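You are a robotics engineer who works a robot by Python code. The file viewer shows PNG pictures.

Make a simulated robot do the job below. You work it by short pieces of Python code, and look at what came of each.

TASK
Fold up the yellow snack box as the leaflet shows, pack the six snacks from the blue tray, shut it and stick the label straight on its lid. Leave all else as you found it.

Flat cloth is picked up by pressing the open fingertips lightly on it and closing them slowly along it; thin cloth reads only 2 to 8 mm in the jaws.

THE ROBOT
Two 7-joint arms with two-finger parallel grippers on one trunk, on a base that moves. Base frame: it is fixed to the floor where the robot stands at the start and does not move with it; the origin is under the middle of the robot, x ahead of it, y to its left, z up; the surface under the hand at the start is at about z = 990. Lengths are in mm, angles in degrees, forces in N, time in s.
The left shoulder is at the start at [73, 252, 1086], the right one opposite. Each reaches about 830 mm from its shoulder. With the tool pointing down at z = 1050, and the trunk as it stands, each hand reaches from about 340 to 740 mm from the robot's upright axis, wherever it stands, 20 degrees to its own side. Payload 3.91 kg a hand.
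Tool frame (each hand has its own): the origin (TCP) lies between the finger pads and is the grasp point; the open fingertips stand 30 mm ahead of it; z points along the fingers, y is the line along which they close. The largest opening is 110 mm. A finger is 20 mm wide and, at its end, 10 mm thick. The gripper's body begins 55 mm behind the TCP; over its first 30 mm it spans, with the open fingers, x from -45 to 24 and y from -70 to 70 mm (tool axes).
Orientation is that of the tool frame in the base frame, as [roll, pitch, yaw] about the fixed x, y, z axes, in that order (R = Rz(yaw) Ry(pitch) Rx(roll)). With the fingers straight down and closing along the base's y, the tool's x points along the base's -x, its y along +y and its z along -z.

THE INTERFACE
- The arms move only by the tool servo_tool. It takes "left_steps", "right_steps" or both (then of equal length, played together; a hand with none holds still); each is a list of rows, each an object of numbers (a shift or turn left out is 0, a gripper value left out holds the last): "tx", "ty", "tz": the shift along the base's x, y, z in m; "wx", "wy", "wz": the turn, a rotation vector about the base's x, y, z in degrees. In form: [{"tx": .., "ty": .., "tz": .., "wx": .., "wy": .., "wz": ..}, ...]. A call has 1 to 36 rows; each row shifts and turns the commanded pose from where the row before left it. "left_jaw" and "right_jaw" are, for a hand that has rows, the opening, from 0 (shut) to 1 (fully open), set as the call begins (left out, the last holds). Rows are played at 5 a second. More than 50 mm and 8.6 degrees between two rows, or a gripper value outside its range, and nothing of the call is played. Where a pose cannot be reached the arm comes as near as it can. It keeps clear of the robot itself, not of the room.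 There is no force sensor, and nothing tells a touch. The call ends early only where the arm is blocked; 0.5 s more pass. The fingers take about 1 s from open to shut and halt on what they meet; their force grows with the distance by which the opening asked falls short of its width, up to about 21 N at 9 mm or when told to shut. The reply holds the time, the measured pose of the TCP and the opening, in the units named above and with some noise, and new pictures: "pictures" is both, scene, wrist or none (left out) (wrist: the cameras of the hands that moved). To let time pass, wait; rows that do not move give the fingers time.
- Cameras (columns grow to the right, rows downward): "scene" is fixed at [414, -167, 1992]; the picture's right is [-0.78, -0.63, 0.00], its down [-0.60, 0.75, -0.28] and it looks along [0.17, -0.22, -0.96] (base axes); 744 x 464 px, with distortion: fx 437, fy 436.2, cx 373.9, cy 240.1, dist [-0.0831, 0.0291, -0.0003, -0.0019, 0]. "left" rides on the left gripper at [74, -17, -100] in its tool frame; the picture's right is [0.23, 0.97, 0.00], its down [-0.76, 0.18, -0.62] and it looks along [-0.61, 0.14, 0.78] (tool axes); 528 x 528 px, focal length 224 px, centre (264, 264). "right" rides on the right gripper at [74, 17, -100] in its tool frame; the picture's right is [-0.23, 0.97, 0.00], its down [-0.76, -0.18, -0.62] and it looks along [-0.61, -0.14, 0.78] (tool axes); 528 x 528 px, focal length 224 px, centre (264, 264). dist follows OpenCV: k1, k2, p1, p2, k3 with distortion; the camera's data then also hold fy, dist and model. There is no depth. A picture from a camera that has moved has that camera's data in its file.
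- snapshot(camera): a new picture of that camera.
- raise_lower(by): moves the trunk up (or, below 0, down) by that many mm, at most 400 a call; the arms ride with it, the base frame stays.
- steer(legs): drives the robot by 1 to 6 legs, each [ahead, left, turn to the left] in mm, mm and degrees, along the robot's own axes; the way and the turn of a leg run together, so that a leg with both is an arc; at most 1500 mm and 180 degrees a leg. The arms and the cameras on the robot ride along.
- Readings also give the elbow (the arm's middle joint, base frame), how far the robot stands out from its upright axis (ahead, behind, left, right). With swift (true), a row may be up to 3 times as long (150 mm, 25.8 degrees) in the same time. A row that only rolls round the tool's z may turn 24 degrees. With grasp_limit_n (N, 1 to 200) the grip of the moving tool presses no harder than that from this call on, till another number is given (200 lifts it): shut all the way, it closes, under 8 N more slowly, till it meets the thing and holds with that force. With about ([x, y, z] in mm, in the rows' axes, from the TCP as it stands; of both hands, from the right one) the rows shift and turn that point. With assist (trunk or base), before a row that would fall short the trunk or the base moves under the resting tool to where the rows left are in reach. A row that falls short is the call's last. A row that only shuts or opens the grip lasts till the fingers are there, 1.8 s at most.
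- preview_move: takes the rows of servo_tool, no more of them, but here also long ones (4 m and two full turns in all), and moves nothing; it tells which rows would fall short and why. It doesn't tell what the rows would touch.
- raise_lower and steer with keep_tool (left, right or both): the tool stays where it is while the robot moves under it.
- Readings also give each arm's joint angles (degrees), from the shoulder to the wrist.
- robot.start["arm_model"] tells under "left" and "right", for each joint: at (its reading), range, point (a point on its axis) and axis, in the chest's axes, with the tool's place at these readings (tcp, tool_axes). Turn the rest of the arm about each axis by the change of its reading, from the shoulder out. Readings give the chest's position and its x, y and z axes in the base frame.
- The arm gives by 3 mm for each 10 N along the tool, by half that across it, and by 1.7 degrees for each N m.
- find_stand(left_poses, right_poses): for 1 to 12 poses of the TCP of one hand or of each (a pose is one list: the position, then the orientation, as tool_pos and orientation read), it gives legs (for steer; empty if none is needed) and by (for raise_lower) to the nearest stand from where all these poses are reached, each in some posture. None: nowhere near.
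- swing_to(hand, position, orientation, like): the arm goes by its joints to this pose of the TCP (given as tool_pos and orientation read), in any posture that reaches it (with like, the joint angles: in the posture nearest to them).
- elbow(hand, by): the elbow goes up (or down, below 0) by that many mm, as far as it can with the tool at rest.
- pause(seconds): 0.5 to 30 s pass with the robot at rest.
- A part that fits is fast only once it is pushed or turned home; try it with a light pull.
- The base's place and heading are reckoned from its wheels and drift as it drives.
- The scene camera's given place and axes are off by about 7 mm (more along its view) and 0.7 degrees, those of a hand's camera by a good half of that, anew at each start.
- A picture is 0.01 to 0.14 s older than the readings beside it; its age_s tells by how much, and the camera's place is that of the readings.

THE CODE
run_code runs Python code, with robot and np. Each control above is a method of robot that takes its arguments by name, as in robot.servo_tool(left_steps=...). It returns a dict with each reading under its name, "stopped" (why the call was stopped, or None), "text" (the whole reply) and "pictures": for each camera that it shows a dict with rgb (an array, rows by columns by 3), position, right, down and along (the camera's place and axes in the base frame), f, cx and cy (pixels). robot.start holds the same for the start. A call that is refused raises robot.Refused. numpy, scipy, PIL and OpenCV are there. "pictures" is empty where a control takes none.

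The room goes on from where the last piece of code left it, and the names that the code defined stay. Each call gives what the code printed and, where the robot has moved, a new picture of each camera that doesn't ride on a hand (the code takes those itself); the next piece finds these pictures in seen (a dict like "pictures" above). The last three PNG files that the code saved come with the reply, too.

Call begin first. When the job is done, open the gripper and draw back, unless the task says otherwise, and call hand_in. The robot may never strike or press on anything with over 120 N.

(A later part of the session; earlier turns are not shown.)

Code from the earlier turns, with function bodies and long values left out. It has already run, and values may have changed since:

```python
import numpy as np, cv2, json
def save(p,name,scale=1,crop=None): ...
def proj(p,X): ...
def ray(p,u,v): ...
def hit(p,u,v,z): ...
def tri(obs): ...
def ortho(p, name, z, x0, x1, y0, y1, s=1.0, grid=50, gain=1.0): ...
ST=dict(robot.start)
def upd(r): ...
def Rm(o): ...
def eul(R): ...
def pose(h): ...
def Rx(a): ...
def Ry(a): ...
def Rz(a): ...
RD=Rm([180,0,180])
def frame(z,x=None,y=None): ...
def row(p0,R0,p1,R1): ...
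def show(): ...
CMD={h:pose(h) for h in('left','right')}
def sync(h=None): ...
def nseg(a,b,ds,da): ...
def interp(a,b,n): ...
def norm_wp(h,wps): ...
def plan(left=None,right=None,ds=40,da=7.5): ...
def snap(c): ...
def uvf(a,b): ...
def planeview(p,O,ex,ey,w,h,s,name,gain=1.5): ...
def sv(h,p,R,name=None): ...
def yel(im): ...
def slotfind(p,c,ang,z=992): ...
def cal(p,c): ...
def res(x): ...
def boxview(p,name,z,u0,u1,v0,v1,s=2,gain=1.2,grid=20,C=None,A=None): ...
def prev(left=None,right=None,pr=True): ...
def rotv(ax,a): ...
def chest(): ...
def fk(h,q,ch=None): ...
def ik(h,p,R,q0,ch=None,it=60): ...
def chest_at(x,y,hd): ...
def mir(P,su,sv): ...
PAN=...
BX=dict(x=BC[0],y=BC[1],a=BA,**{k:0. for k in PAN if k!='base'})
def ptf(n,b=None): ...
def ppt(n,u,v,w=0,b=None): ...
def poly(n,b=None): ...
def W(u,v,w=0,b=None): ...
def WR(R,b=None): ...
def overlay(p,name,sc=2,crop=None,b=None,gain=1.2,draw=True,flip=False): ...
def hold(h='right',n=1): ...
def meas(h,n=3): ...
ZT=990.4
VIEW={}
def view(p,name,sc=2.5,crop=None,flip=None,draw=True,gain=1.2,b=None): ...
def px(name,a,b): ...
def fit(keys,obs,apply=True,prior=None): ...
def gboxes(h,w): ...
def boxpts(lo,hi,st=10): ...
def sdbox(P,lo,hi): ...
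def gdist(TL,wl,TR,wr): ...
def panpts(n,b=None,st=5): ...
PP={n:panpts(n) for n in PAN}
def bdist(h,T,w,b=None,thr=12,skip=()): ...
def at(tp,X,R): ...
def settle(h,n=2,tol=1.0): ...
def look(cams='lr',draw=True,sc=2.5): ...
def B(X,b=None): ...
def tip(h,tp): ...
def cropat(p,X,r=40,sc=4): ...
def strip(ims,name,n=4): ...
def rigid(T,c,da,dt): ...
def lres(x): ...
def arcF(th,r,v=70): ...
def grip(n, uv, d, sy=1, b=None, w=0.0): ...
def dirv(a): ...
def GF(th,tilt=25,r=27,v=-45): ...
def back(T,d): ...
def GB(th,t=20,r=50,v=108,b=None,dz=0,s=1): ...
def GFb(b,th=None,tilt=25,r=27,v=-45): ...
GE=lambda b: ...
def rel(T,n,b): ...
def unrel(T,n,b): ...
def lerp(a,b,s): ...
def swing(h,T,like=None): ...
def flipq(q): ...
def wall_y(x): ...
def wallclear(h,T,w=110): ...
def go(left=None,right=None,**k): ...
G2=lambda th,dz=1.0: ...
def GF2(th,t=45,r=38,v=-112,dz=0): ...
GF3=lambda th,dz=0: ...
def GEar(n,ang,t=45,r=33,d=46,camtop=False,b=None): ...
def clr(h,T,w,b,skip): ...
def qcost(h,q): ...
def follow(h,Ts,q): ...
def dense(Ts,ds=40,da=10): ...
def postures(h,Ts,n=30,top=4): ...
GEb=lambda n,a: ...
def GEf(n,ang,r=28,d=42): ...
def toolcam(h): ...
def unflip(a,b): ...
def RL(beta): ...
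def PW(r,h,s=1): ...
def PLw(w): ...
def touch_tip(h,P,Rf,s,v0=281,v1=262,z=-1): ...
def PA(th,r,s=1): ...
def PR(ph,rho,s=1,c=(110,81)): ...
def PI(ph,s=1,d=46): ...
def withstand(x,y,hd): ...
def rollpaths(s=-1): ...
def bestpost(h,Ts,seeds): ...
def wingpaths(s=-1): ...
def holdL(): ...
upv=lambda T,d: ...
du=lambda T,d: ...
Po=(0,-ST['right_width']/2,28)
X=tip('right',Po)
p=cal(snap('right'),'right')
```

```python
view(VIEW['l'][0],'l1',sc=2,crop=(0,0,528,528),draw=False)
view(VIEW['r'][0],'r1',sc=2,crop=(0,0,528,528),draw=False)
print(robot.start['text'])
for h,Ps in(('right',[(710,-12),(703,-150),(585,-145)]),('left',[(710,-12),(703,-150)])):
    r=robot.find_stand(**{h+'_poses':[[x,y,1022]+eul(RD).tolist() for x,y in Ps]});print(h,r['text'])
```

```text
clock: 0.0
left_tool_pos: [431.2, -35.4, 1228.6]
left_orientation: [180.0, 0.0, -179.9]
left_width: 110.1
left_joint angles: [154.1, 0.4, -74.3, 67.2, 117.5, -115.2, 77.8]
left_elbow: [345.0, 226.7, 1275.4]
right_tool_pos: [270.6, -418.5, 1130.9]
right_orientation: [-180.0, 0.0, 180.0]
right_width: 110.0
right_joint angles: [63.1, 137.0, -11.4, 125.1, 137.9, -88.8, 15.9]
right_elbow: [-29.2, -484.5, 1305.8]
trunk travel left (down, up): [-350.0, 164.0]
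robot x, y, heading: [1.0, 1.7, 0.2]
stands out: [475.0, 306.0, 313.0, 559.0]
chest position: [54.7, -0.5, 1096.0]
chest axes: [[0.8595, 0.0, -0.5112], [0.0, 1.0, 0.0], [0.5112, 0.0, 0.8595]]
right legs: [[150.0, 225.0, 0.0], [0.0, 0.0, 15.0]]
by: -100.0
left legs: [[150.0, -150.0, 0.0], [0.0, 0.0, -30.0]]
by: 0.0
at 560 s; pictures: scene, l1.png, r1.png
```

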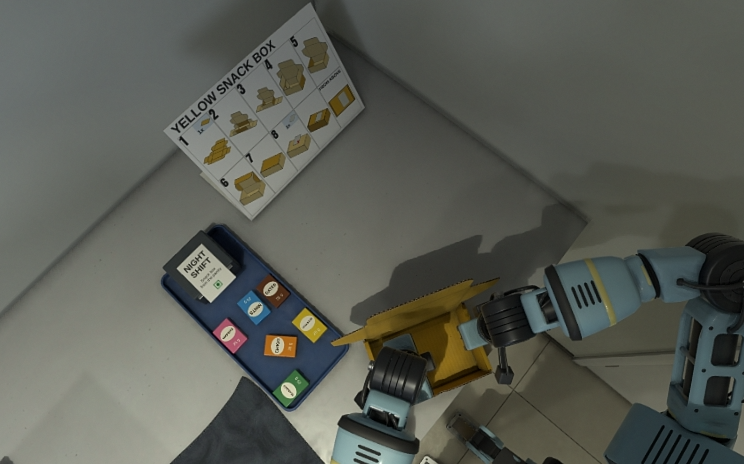

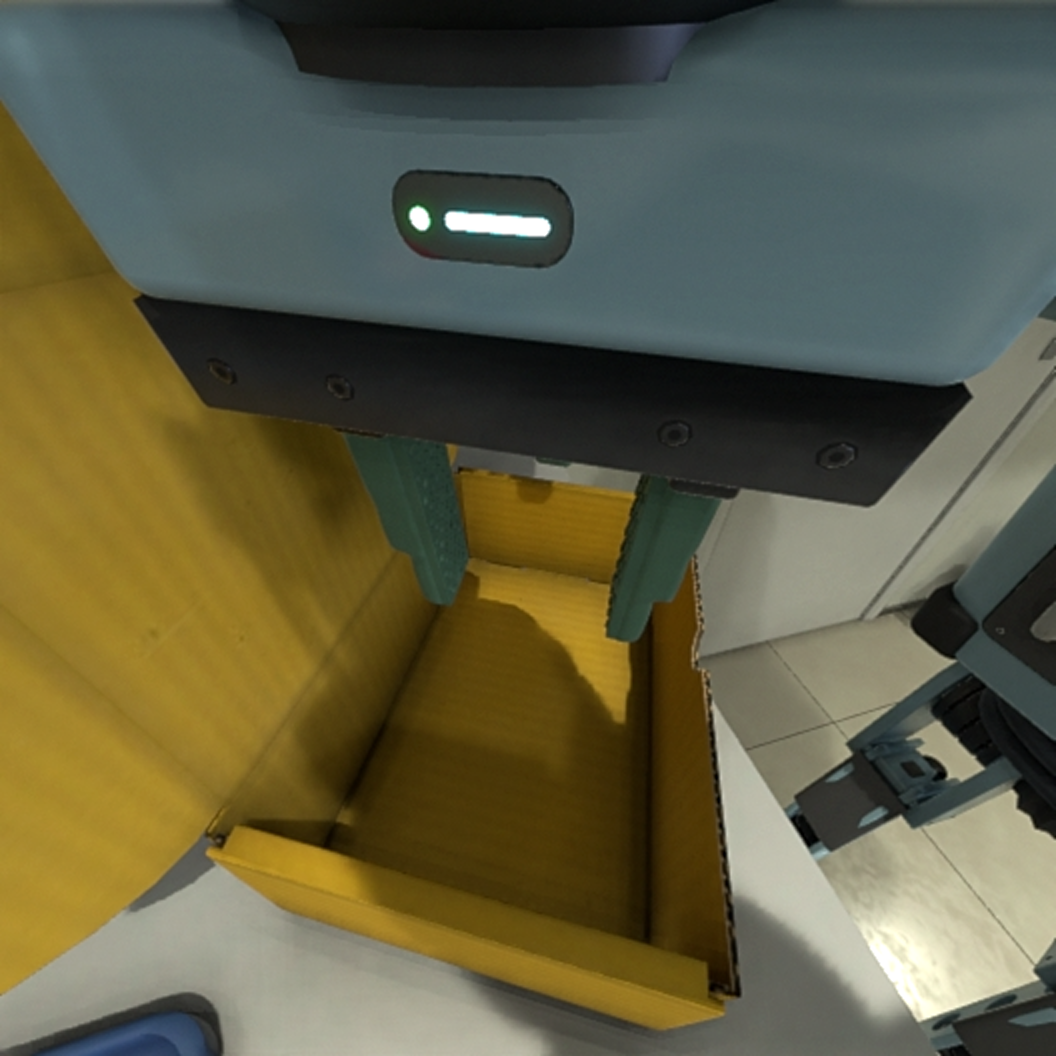

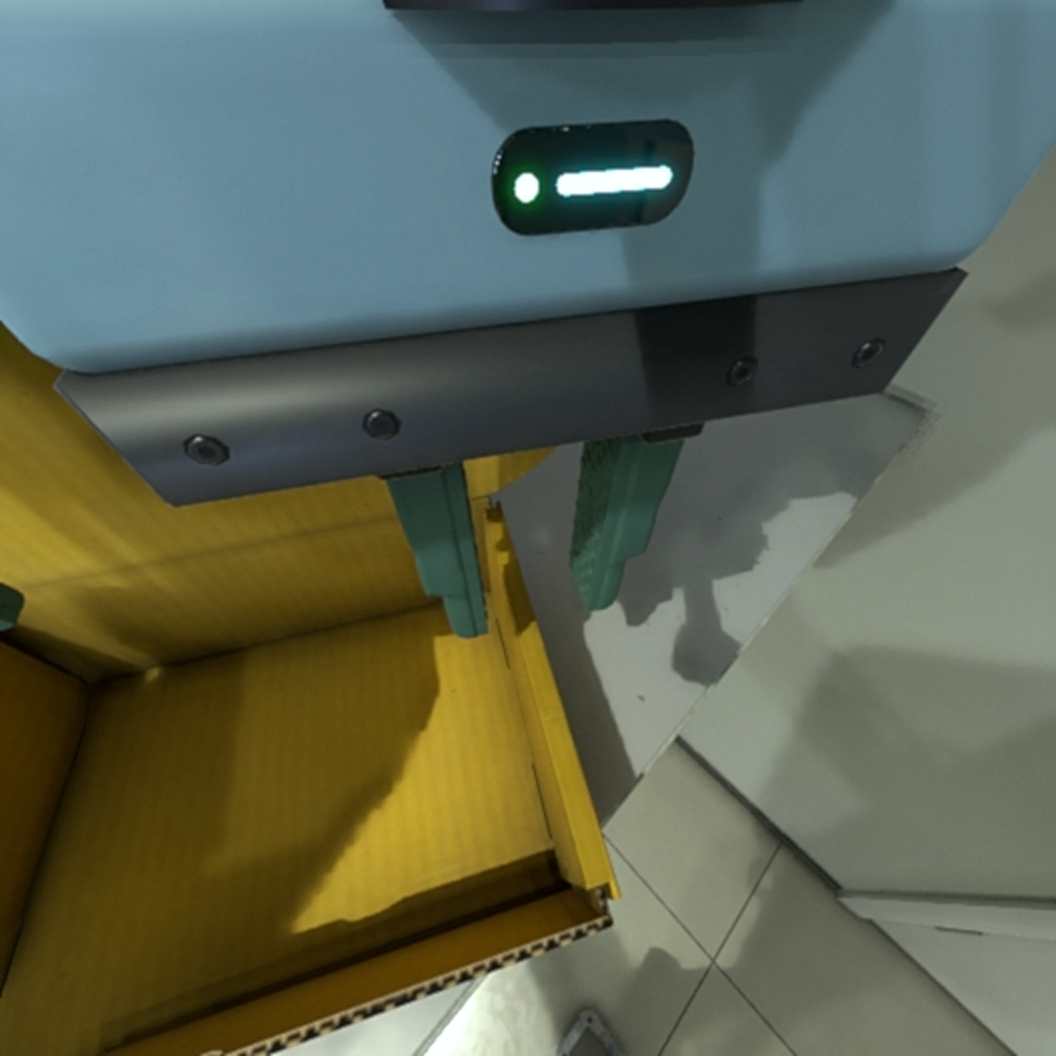

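```python
Ta=(np.array([300,-60,1170.]),Rz(-120)@RD);Tb=(np.array([270,120,1130.]),Rz(-130)@RD)
if prev(left=[Ta,Tb]):
    go(left=[Ta]);V1=cal(snap('left'),'left');view(V1,'v1',sc=2,crop=(0,0,528,528),draw=False)
    go(left=[Tb]);V2=cal(snap('left'),'left');view(V2,'v2',sc=2,crop=(0,0,528,528),draw=False)
```

```text
every row is in reach
left [ 301.6  -57.1 1171.5] err [1.6 2.9 1.5] 0.5 w 50.2 q [119, 18, -98, 103, 110, -85, -38]
left [ 270.8  120.6 1133.5] err [0.8 0.6 3.5] 0.7 w 50.2 q [119, 50, -103, 125, 104, -85, -57]
at 563 s; pictures: scene, v1.png, v2.png
```

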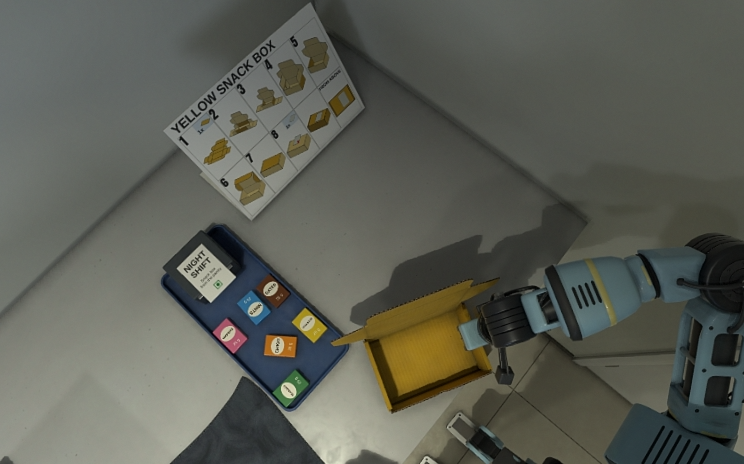

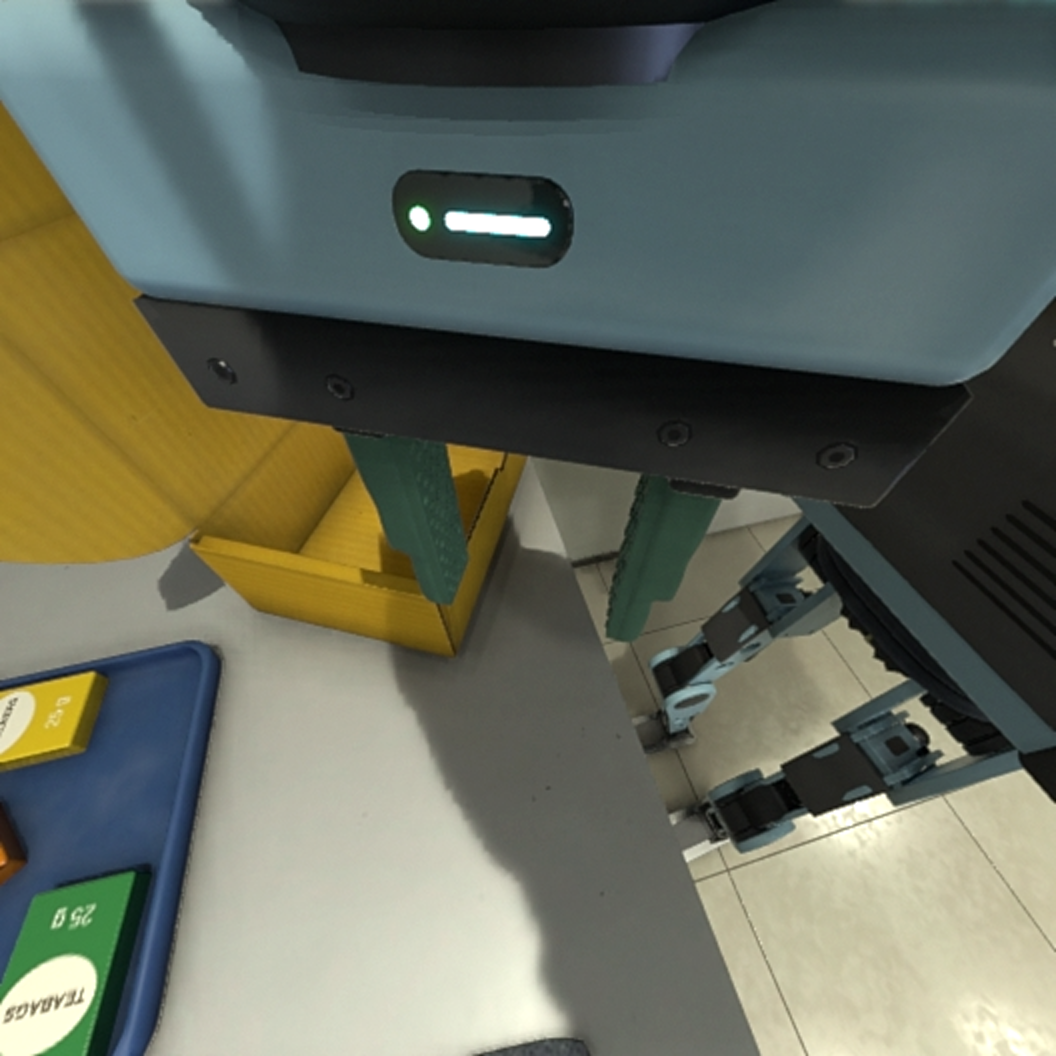

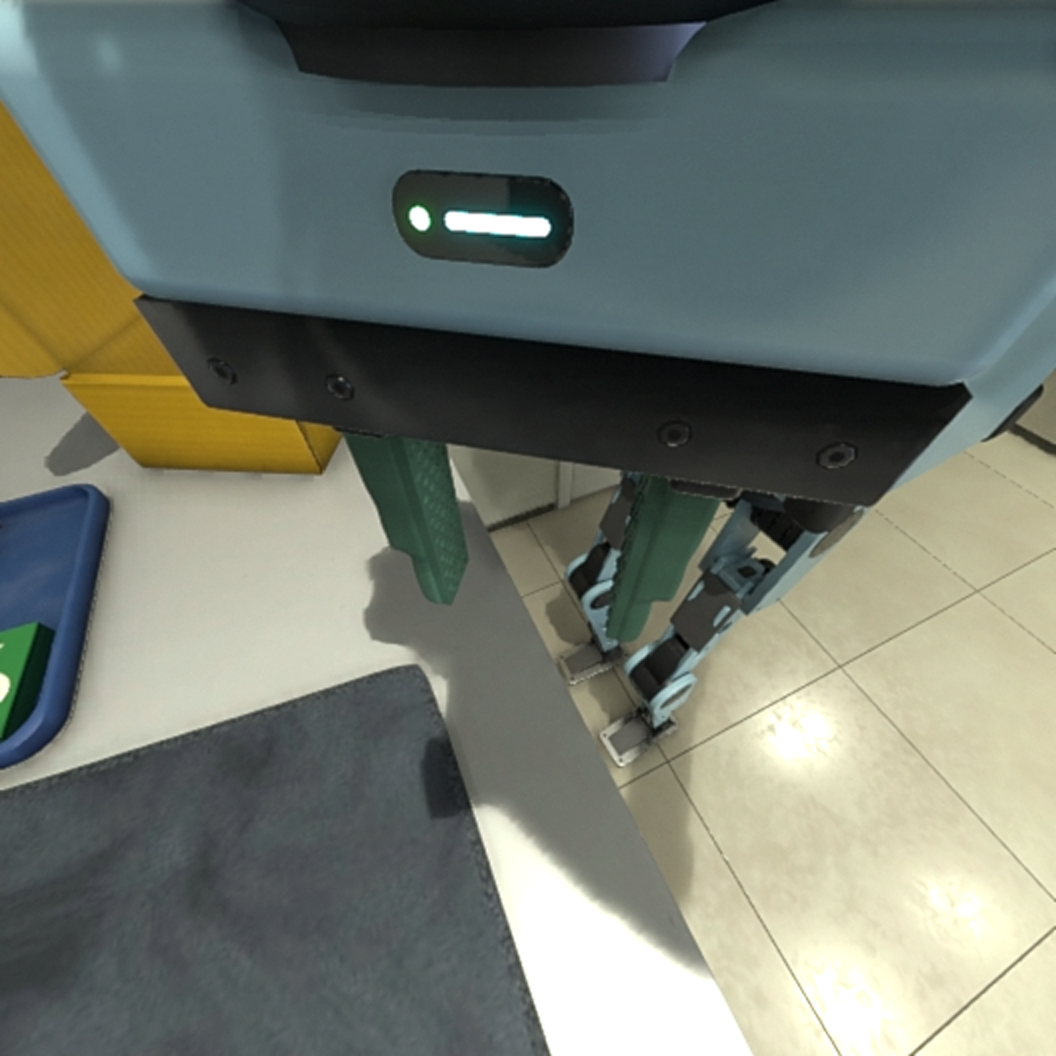

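```python
for q in[(795,497),(900,620),(1020,750)]:
    p,u,v=px('v1',*q)
    print(q,[np.round(hit(p,u,v,z)).tolist() for z in(1050,1000,950,900)])
# knee and toe
for a_,b_ in[((725,810),(640,668)),((668,670),(575,572))]:
    print(tri([px('v1',*a_),px('v2',*b_)]))
p,u,v=px('v2',607,748);print(hit(p,u,v,20))
show()
```

```text
(795, 497) [[92.0, -130.0, 1050.0], [40.0, -162.0, 1000.0], [-12.0, -194.0, 950.0], [-63.0, -226.0, 900.0]]
(900, 620) [[96.0, -36.0, 1050.0], [45.0, -47.0, 1000.0], [-5.0, -58.0, 950.0], [-56.0, -69.0, 900.0]]
(1020, 750) [[95.0, 33.0, 1050.0], [44.0, 37.0, 1000.0], [-6.0, 41.0, 950.0], [-57.0, 45.0, 900.0]]
(array([ 22.  ,  13.87, 513.11]), [array([-2.1,  0.7]), array([ 1.7, -1. ])])
(array([  16.07, -192.  ,  524.66]), [array([ 0.8, -0.3]), array([-0.6,  0.4])])
[10.87 25.93 20.  ]
left [270.8, 120.6, 1133.5] [179.5, 0.5, 50.2] w 50.2 q [118.8, 50.4, -102.7, 124.8, 103.6, -85.1, -57.2] elb [149.2, 405.9, 1337.0]
right [292.7, -345.1, 1129.4] [-179.4, -0.5, 147.2] w 30.1 q [-35.3, 132.9, 42.1, 119.9, 113.7, -69.0, 87.4] elb [102.6, -563.8, 1419.8]
base [-75.4, -81.9, -0.3] out [424.0, 280.0, 559.0, 561.0] chest [-93.4, -81.9, 1261.2] trunk [-513.0, 2.0] clock 562.8
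at 563 s; pictures: none, as the robot has not moved
```

```python
keep={k:ST[k] for k in('chest position','chest axes')};b0=dict(BX)
SN={'green':(525,-14,90),'orange':(605,-68,35),'yellow':(585,-145,0),'pink':(710,-12,0),'blue':(710,-94,0),'brown':(703,-150,0)}
sR2=[np.array(ST['right_joint angles'],float),np.array([20,130,10,60,120,-80,30.]),np.array([63,137,-11,100,137,-88,16.]),np.array([-35,133,42,60,114,-69,40.])]
BX.update(x=430,y=-380,a=-30)
for st in[(80,60,0),(80,100,0),(70,100,10)]:
    withstand(*st);print(st)
    for n,(x,y,a_) in SN.items():
        out=[]
        for yaw in({90:(90,-90),35:(35,-35),0:(0,)}[a_]):
            T=(np.array([x,y,1025.]),Rz(yaw)@RD);cst,Q=bestpost('right',[upv(T,120),T],sR2);out.append((yaw,round(cst),None if Q is None else np.round(Q[-1]).astype(int).tolist()))
        print('  ',n,out)
    for v in(-60,60):
        T=at((0,0,30),W(15,v,5),RL(0));cst,Q=bestpost('right',[upv(T,120),T],sR2);print('   box',v,round(cst),None if Q is None else np.round(Q[-1]).astype(int).tolist())
ST.update(keep);BX.update(b0)
```

```text
(80, 60, 0)
   green [(90, -99, None), (-90, -99, None)]
   orange [(35, -99, None), (-35, -99, None)]
   yellow [(0, -99, None)]
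   pink [(0, -99, None)]
   blue [(0, -99, None)]
   brown [(0, -99, None)]
   box -60 32 [-8, 105, -3, 111, 98, -67, 51]
   box 60 26 [-39, 121, 26, 110, 103, -60, 66]
(80, 100, 0)
   green [(90, -99, None), (-90, -99, None)]
   orange [(35, -99, None), (-35, -99, None)]
   yellow [(0, 1, [-62, 146, 51, 88, 109, -64, 44])]
   pink [(0, -99, None)]
   blue [(0, -99, None)]
   brown [(0, -99, None)]
   box -60 34 [0, 101, -9, 105, 96, -71, 44]
   box 60 29 [-37, 117, 24, 107, 103, -62, 59]
(70, 100, 10)
   green [(90, 2, [-60, 145, 53, 107, 102, -63, -17]), (-90, 0, [-57, 147, 50, 107, 104, -60, 162])]
   orange [(35, 3, [-60, 144, 48, 90, 110, -63, 18]), (-35, 2, [-59, 145, 46, 90, 112, -62, 88])]
   yellow [(0, 12, [-53, 135, 39, 97, 109, -60, 48])]
   pink [(0, -99, None)]
   blue [(0, -99, None)]
   brown [(0, -99, None)]
   box -60 31 [47, 110, -61, 110, 99, -66, 43]
   box 60 30 [0, 104, -10, 113, 96, -68, 62]
at 563 s; pictures: none, as the robot has not moved
```

```python
BX.update(x=430,y=-380,a=-30)
for st in[(90,200,0),(90,260,0),(85,200,15),(85,140,20),(95,260,10)]:
    withstand(*st);out=[]
    for n,(x,y,a_) in SN.items():
        o=[]
        for yaw in({90:(90,-90),35:(35,-35),0:(0,)}[a_]):
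            for tl in(0,15):
                T=(np.array([x,y,1025.]),Rz(yaw)@Ry(-tl)@RD);cst,Q=bestpost('right',[upv(T,120),T],sR2[:3]);o.append(round(cst))
        out.append((n,o))
    for v in(-60,60):
        T=at((0,0,30),W(15,v,5),RL(0));cst,Q=bestpost('right',[upv(T,120),T],sR2[:3]);out.append((v,round(cst)))
    print(st,out)
ST.update(keep);BX.update(b0)
Tc=(np.array([270,200,1200.]),Rz(80)@Ry(-25)@RD)
if prev(left=[(np.array([270,160,1170.]),Rz(-20)@RD),Tc]):
    go(left=[(np.array([270,160,1170.]),Rz(-20)@RD),Tc]);V3=cal(snap('left'),'left');view(V3,'v3',sc=2,crop=(0,0,528,528),draw=False)
```

```text
(90, 200, 0) [('green', [4, 8, 1, 0]), ('orange', [2, 9, 1, 1]), ('yellow', [10, 15]), ('pink', [-99, -99]), ('blue', [-99, -99]), ('brown', [-99, 1]), (-60, 32), (60, 29)]
(90, 260, 0) [('green', [10, 10, 5, 1]), ('orange', [7, 10, 5, 6]), ('yellow', [11, 16]), ('pink', [-99, -99]), ('blue', [-99, 0]), ('brown', [-99, 2]), (-60, 32), (60, 31)]
(85, 200, 15) [('green', [17, 23, 13, 4]), ('orange', [17, 23, 20, 18]), ('yellow', [27, 29]), ('pink', [4, 9]), ('blue', [7, 13]), ('brown', [12, 17]), (-60, 25), (60, 31)]
(85, 140, 20) [('green', [17, 19, 6, 0]), ('orange', [19, 24, 20, 16]), ('yellow', [30, 22]), ('pink', [5, 9]), ('blue', [10, 16]), ('brown', [14, 20]), (-60, 16), (60, 25)]
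(95, 260, 10) [('green', [18, 26, 17, 7]), ('orange', [16, 23, 19, 20]), ('yellow', [24, 33]), ('pink', [3, 9]), ('blue', [5, 11]), ('brown', [8, 16]), (-60, 30), (60, 31)]
every row is in reach
left [ 270.9  202.3 1200.2] err [0.9 2.3 0.2] 0.6 w 50.2 q [141, 46, -120, 124, 104, -99, 148]
at 569 s; pictures: scene, v3.png
```

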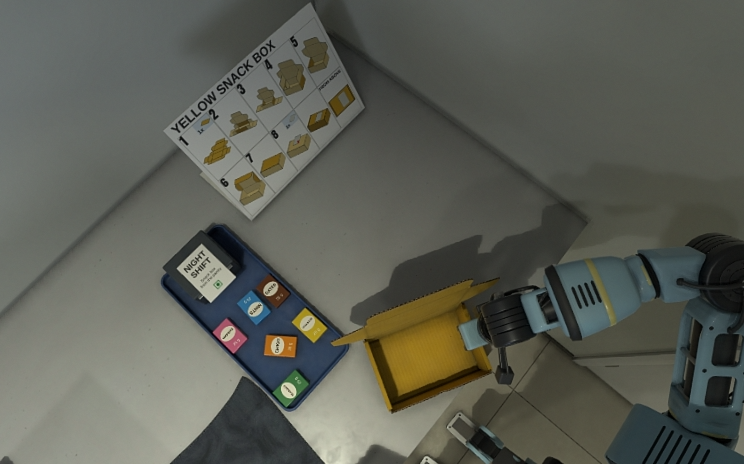

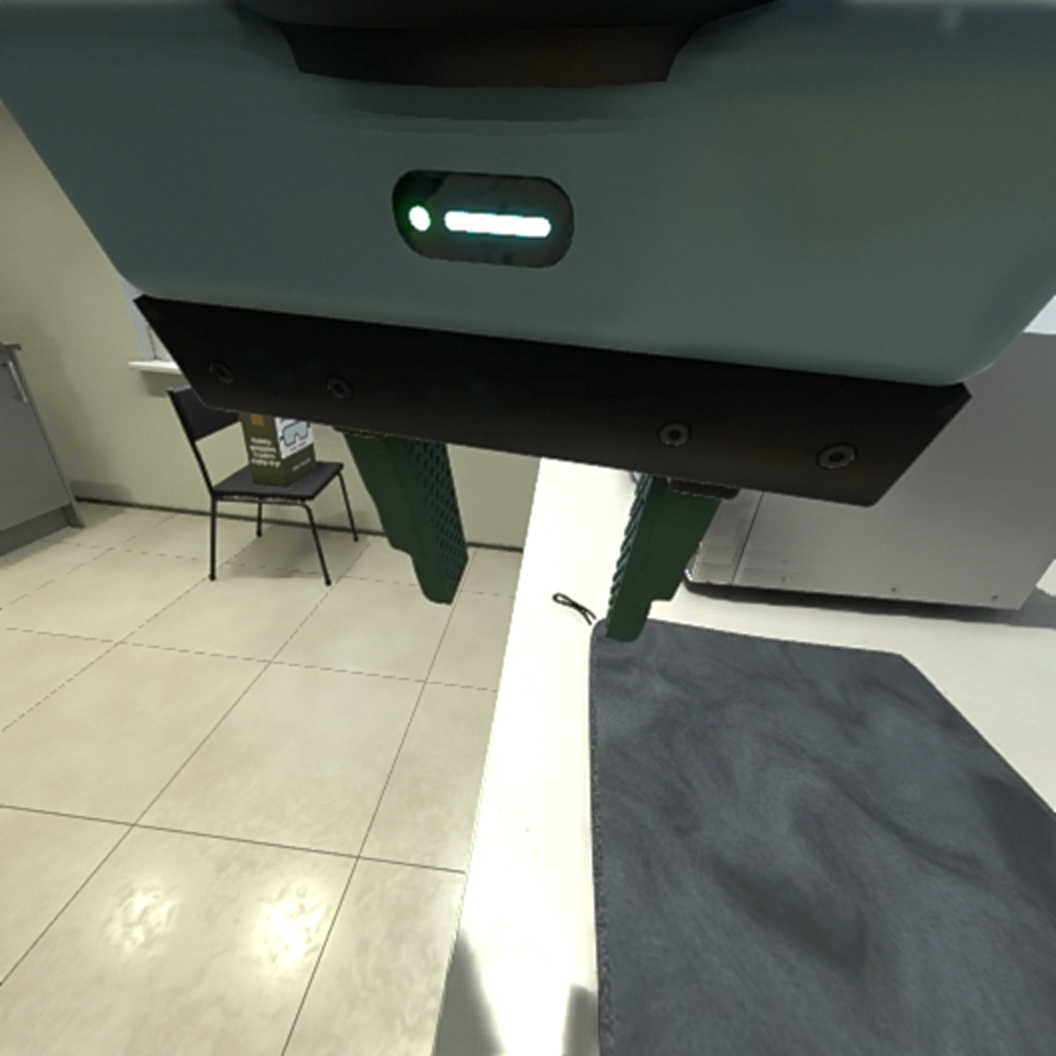

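```python
for q in[(690,590),(1020,612),(575,608),(592,622),(900,655),(520,600),(440,1040)]:
    p,u,v=px('v3',*q);print(q,np.round(hit(p,u,v,ZT)))
Tpk=(np.array([230,130,1170.]),Rz(-20)@RD)
if prev(left=[Tpk]): go(left=[Tpk])
show()
# refit the box with the right camera
look('r')
```

```text
(690, 590) [459. 514. 990.]
(1020, 612) [854. 538. 990.]
(575, 608) [327. 459. 990.]
(592, 622) [342. 440. 990.]
(900, 655) [641. 437. 990.]
(520, 600) [271. 464. 990.]
(440, 1040) [255. 158. 990.]
every row is in reach
left [ 230.3  132.2 1171.6] err [0.3 2.2 1.6] 0.3 w 50.2 q [130, 54, -106, 131, 111, -86, 54]
left [230.3, 132.2, 1171.6] [179.7, 0.1, 159.9] w 50.2 q [130.0, 53.5, -106.4, 131.1, 111.2, -85.9, 54.1] elb [117.7, 420.1, 1373.4]
right [292.4, -345.0, 1129.4] [-179.4, -0.5, 147.2] w 30.1 q [-35.6, 133.0, 42.0, 119.8, 113.7, -68.8, 87.3] elb [104.1, -566.6, 1422.6]
base [-75.4, -81.9, -0.3] out [423.0, 280.0, 573.0, 560.0] chest [-92.6, -82.2, 1261.8] trunk [-513.0, 2.0] clock 572.2
at 572 s; pictures: scene, r.png
```

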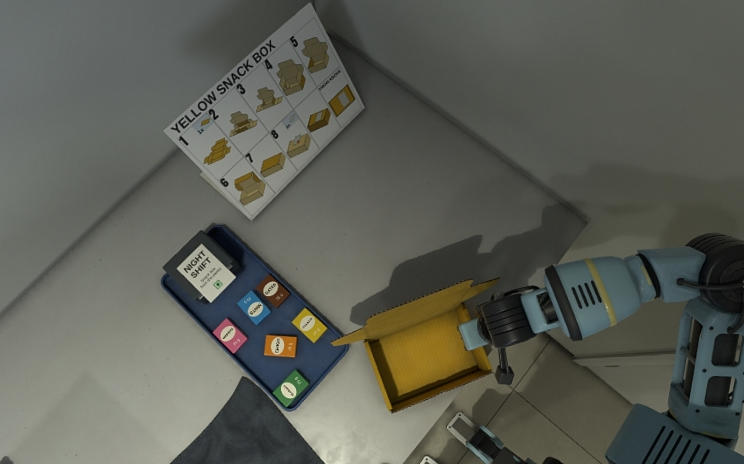

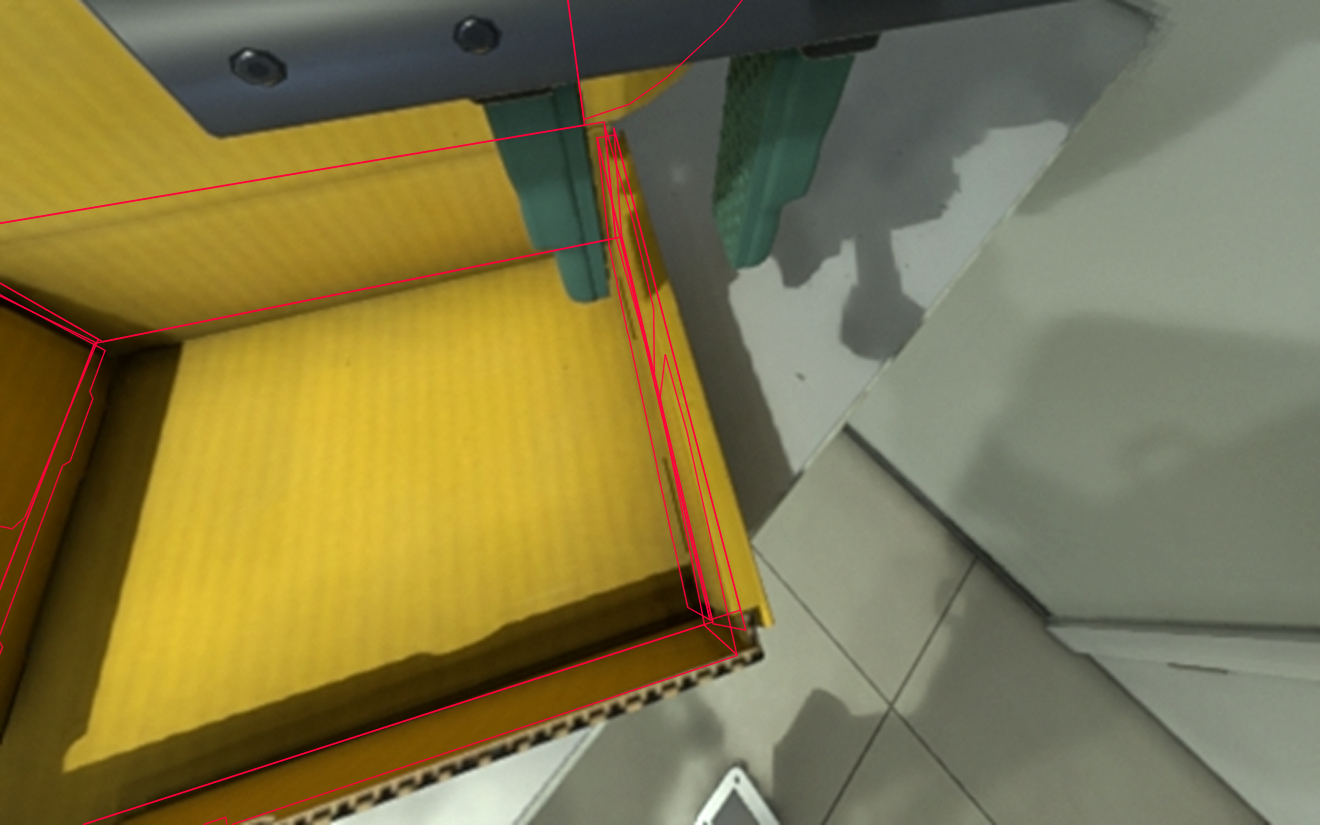

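```python
BX.update(x=BX['x']-3.5*0.53-2*0.85,y=BX['y']-3.5*0.85+2*0.53)
Tp=at((0,0,30),W(0,-109.7,25),RL(0))
go(right=[upv(Tp,75)]);settle('right');go(right=[Tp],ds=20);go(rj=0);hold('right',2);print(ST['right_width'])
def slide(h,bN,n=8,dz=1):
    sync(h);Tq=CMD[h];c0=W(0,0,0)
    path=[(Tq[0]+[0,0,dz],Tq[1])]+[rigid(Tq,c0,(bN['a']-BX['a'])*f,np.array([bN['x']-BX['x'],bN['y']-BX['y'],0])*f+[0,0,dz]) for f in np.linspace(1/n,1,n)]
    path.append(upv(path[-1],-dz))
    if prev(**{h:path}):
        go(**{h:path},ds=12,da=3);BX.update(bN);return True
if slide('right',dict(x=430,y=-380,a=-30)):
    go(rj=34);hold('right',2);sync('right');go(right=[upv(CMD['right'],90)],ds=25)
look('rs');show()
```

```text
right [ 288.3 -343.7 1120.1] err [-1.2  0.5 -0.3] 0.5 w 30.1 q [-36, 133, 41, 121, 112, -67, 88]
right settled err [0.15 0.14 0.2 ] 0.47
right [ 290.7 -343.  1042.1] err [ 1.2  1.2 -3.3] 0.4 w 30.1 q [-44, 135, 37, 122, 102, -57, 93]
right [ 289.9 -344.4 1042.5] err [ 0.4 -0.2 -2.9] 0.4 w 9.3 q [-44, 134, 37, 122, 102, -58, 93]
9.2
every row is in reach
right [ 376.7 -475.9 1044.9] err [ 1.1 -0.8  2.3] 0.5 w 9.2 q [-48, 127, 36, 96, 110, -64, 59]
right [ 376.7 -475.9 1044.6] err [ 1.1 -0.8  2. ] 0.5 w 33.7 q [-48, 127, 36, 96, 110, -64, 59]
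right [ 375.2 -474.8 1135.6] err [-1.5  1.1  0.9] 0.2 w 33.7 q [-40, 127, 40, 95, 114, -76, 58]
left [230.0, 133.0, 1171.1] [179.7, 0.0, 160.1] w 50.2 q [131.2, 53.3, -107.9, 131.1, 111.4, -85.1, 54.0] elb [118.1, 418.5, 1378.2]
right [375.2, -474.8, 1135.6] [-179.8, -0.5, 149.8] w 33.7 q [-40.1, 126.7, 39.9, 95.1, 113.7, -76.1, 57.9] elb [94.8, -588.8, 1389.0]
base [-75.4, -81.9, -0.3] out [504.0, 280.0, 573.0, 586.0] chest [-93.3, -81.7, 1262.2] trunk [-513.0, 2.0] clock 582.8
at 583 s; pictures: scene, r.png, s.png
```

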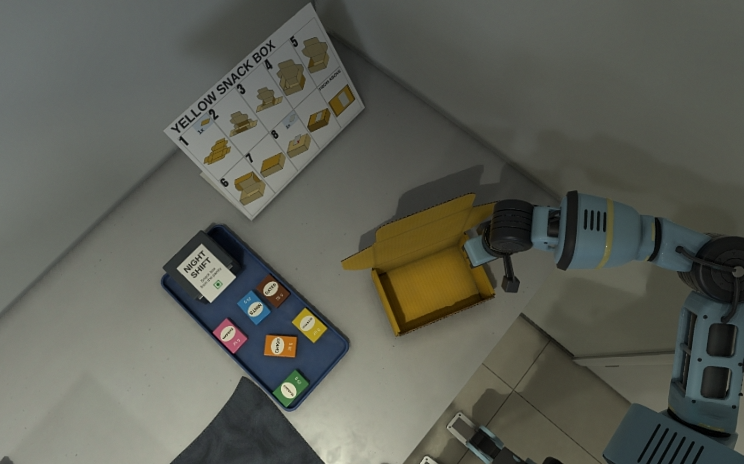

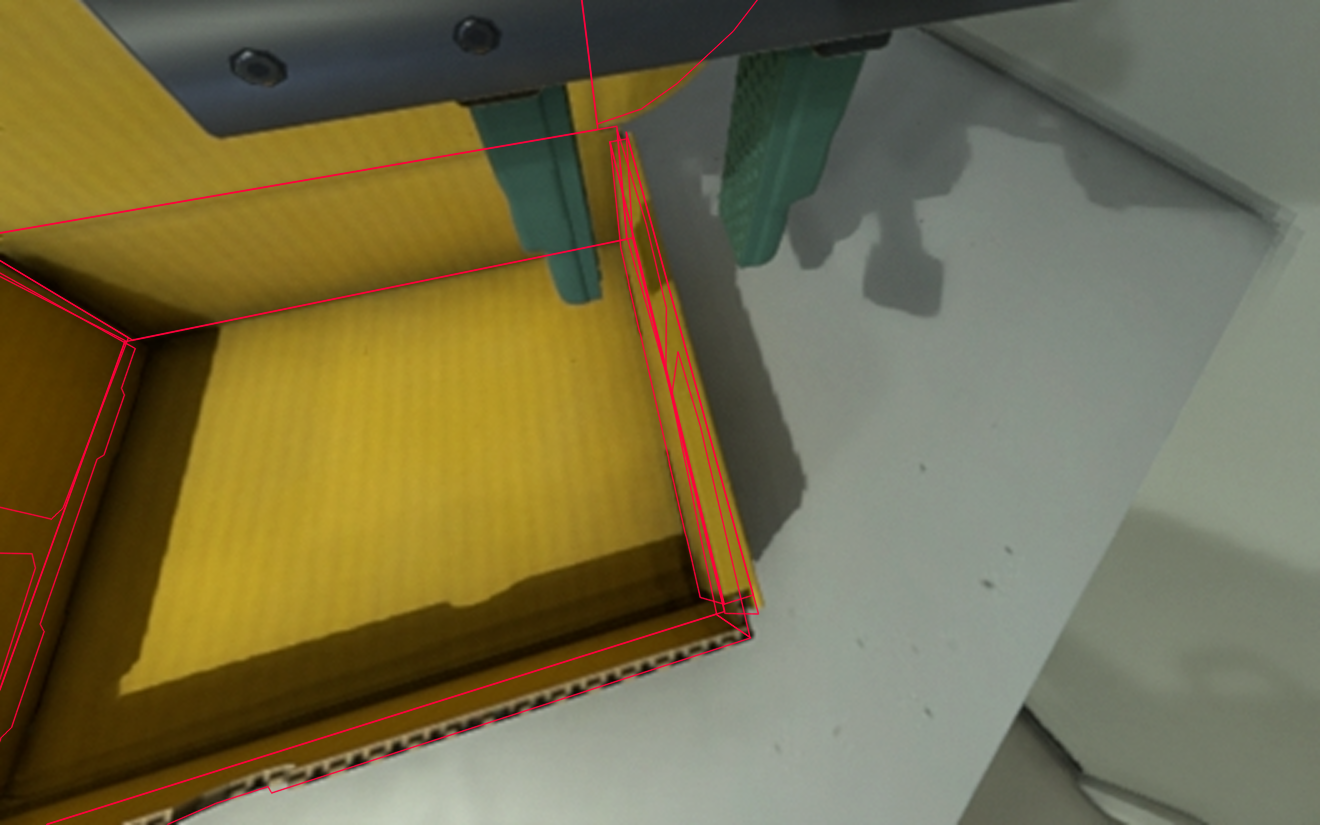

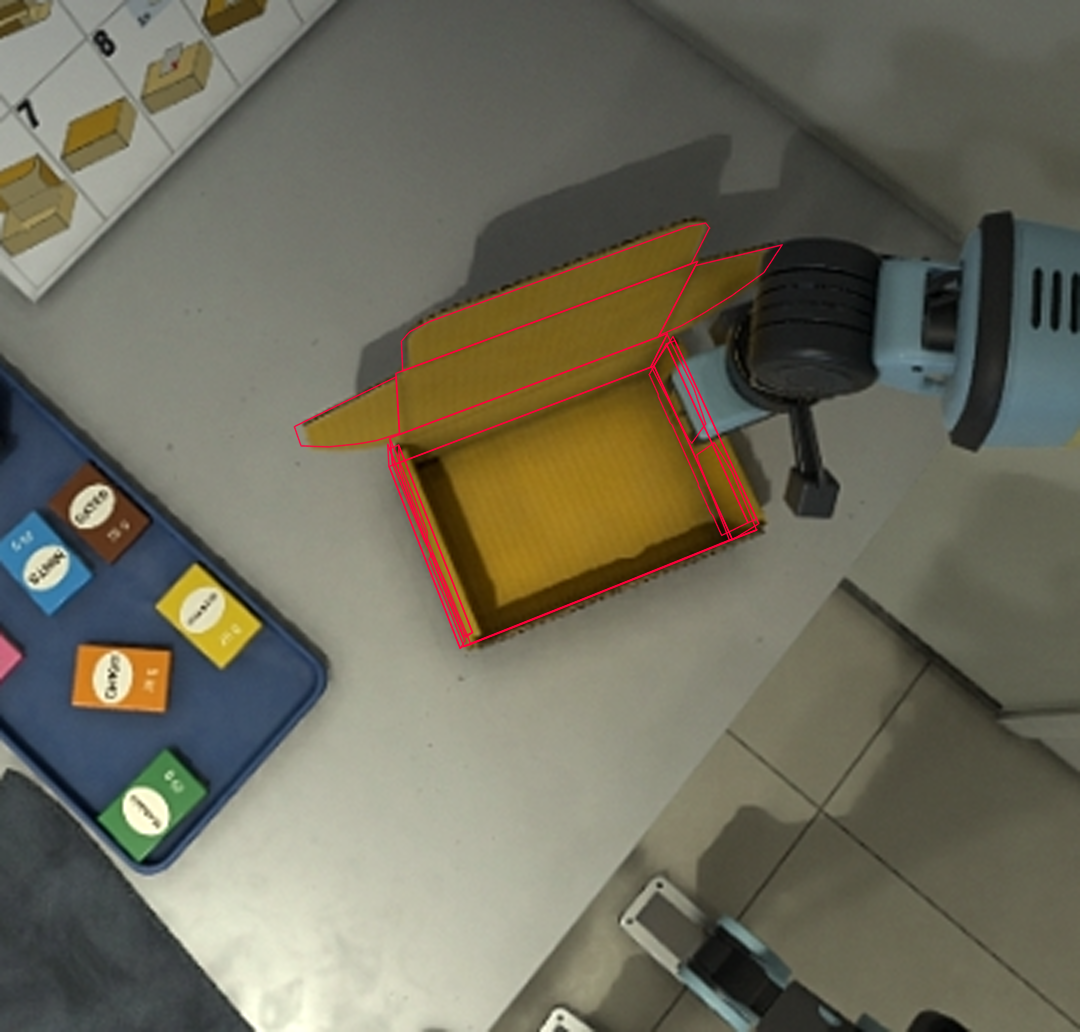

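```python
path=[(np.array([330,-430,1180.]),Rz(-25)@RD),(np.array([280,-300,1190.]),Rz(-18)@RD)]
if prev(right=path):
    go(right=path)
    r=upd(robot.steer(legs=[[0,242,0],[150,0,0],[0,0,19]]));print(r['stopped']);sync('left');sync('right');show()
look('rs',draw=False)
```

```text
every row is in reach
right [ 281.7 -298.3 1189.5] err [ 1.7  1.7 -0.5] 0.2 w 33.7 q [-32, 138, 50, 119, 121, -74, 77]
None
left [292.8, 452.4, 1171.9] [179.7, 0.2, 178.8] w 50.2 q [130.9, 53.5, -107.2, 131.3, 111.4, -85.4, 54.2] elb [96.6, 688.5, 1374.6]
right [481.3, 61.8, 1188.9] [-179.8, 0.2, -179.3] w 33.7 q [-31.9, 137.9, 50.2, 119.1, 121.4, -73.6, 77.1] elb [391.8, -226.2, 1451.3]
base [73.6, 152.6, 18.6] out [409.0, 280.0, 573.0, 535.0] chest [56.9, 146.0, 1262.5] trunk [-513.0, 1.0] clock 590.0
at 590 s; pictures: scene, r.png, s.png
```

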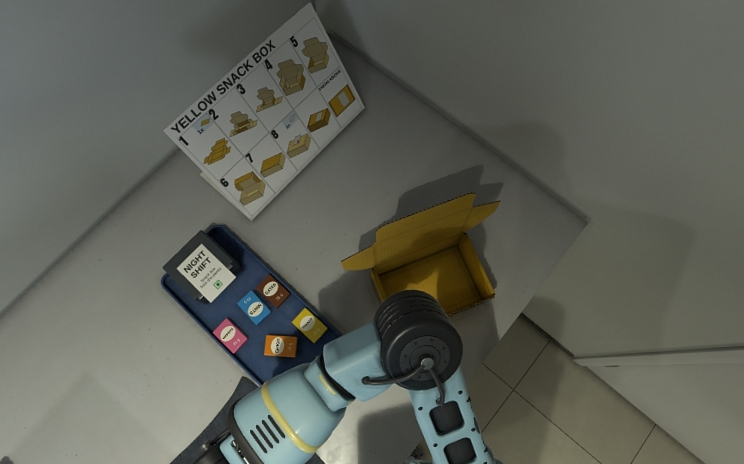

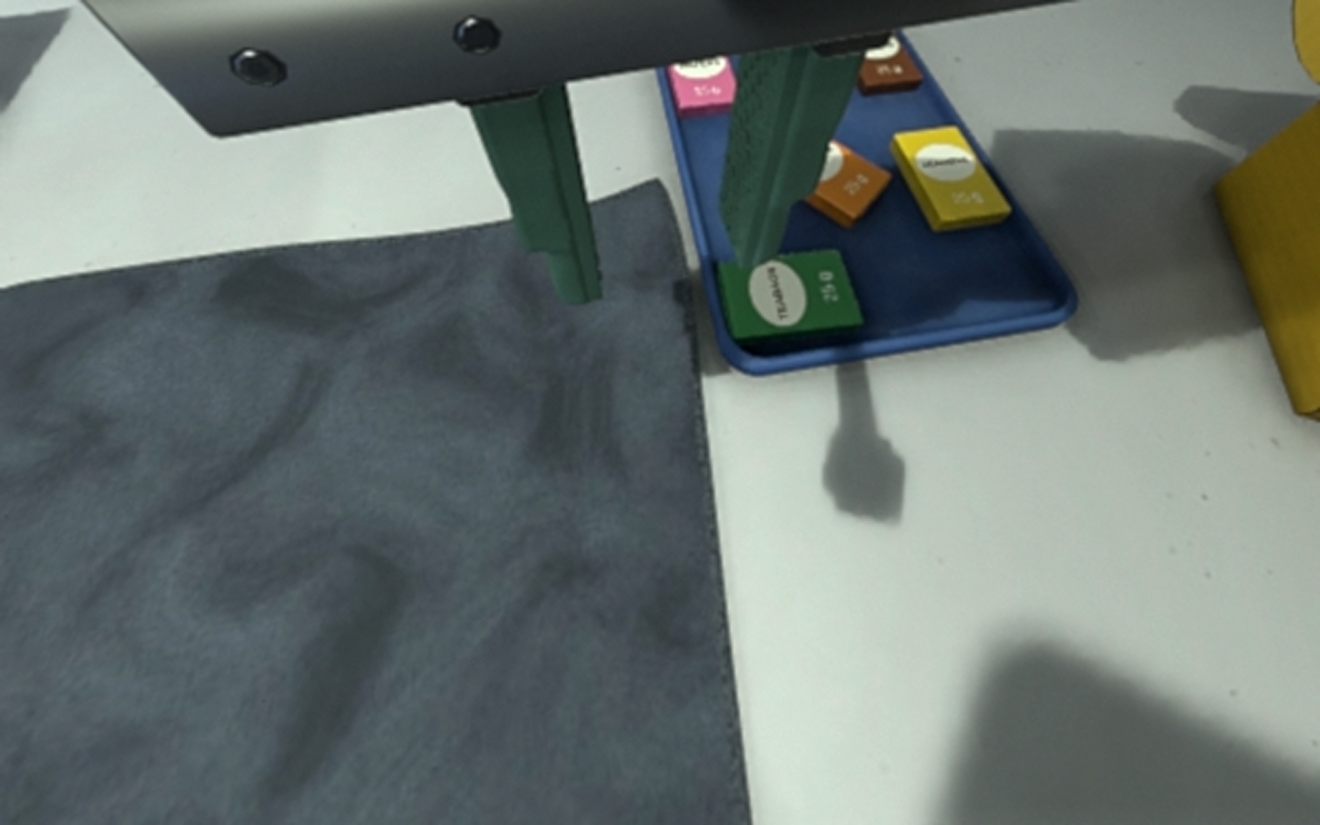

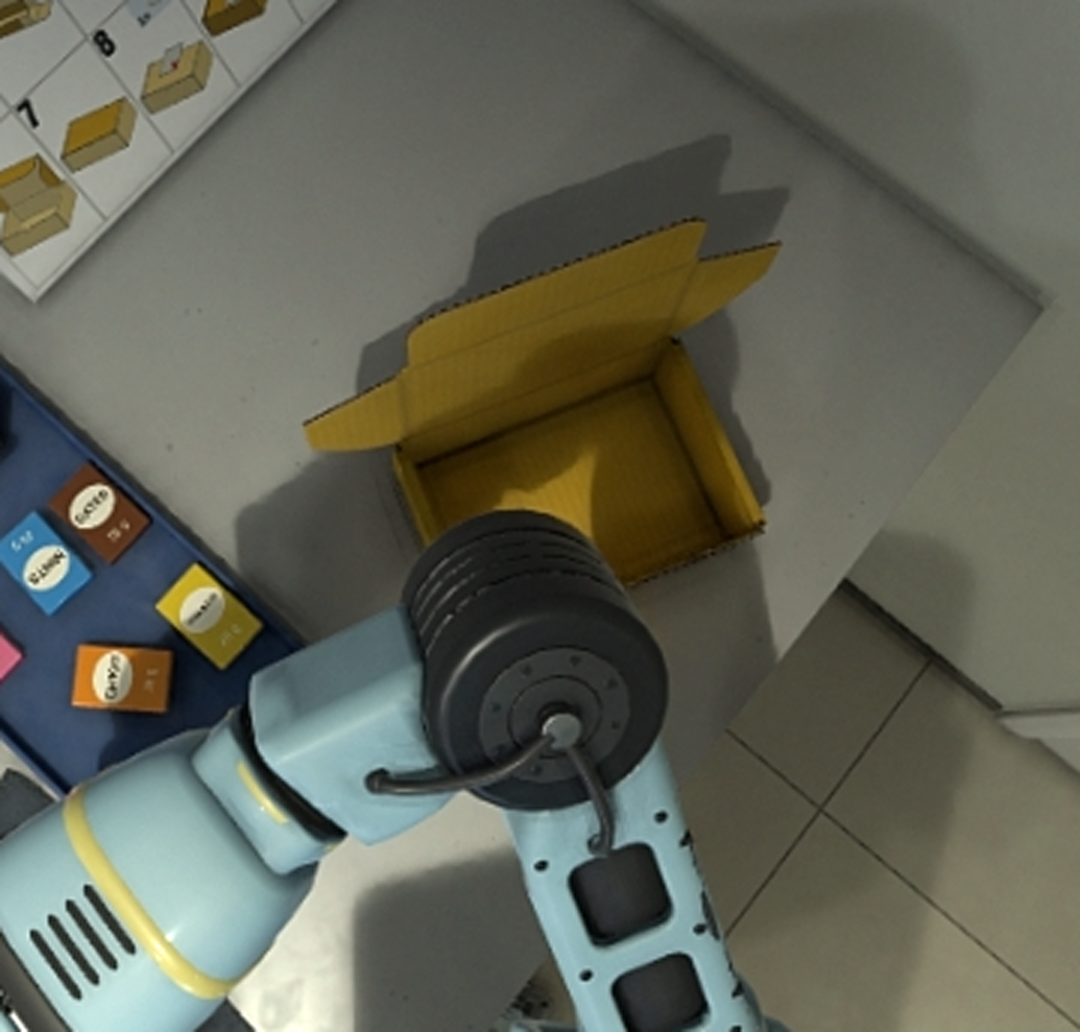

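```python
def boxcloud(b=None): return np.vstack([PP[n]@ptf(n,b)[0].T+ptf(n,b)[1] for n in PAN])
def segd(P,a,b):
    t=np.clip((P-a)@(b-a)/((b-a)@(b-a)),0,1);return np.linalg.norm(P-a-t[:,None]*(b-a),axis=1).min()
def armclear(h,q=None):
    q=ST[h+'_joint angles'] if q is None else q
    P=fk(h,q)[2];C=boxcloud();return round(segd(C,P[1],P[3])-65),round(segd(C,P[3],P[5])-60)
def pathclear(h,Ts):
    Q=follow(h,dense([CMD[h]]+Ts),np.array(ST[h+'_joint angles'],float))
    return None if Q is None else np.min([armclear(h,q) for q in Q],0)
poses=[(np.array([540,-70,1150.]),Rz(10)@RD),(np.array([670,-50,1130.]),Rz(10)@Ry(-12)@RD),(np.array([680,-130,1130.]),Rz(0)@Ry(-15)@RD)]
print(pathclear('right',poses))
TV=[]
if prev(right=poses):
    for i,T in enumerate(poses):
        go(right=[T],rj=110 if i==0 else None);hold('right',1);print(armclear('right'))
        p=cal(snap('right'),'right');TV.append(p);view(p,'t%d'%i,draw=False)
```

```text
[127  88]
every row is in reach
right [ 538.8  -72.3 1151.7] err [-1.2 -2.3  1.7] 0.4 w 109.1 q [-33, 117, 42, 115, 109, -81, 50]
(133, 127)
right [ 670.9  -52.3 1127.9] err [ 0.9 -2.3 -2.1] 0.4 w 109.1 q [-41, 127, 43, 96, 104, -66, 41]
(119, 113)
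right [ 679.2 -131.6 1131.1] err [-0.8 -1.6  1.1] 0.4 w 109.1 q [-37, 118, 40, 95, 98, -69, 44]
(113, 79)
at 596 s; pictures: scene, t0.png, t1.png, t2.png
```

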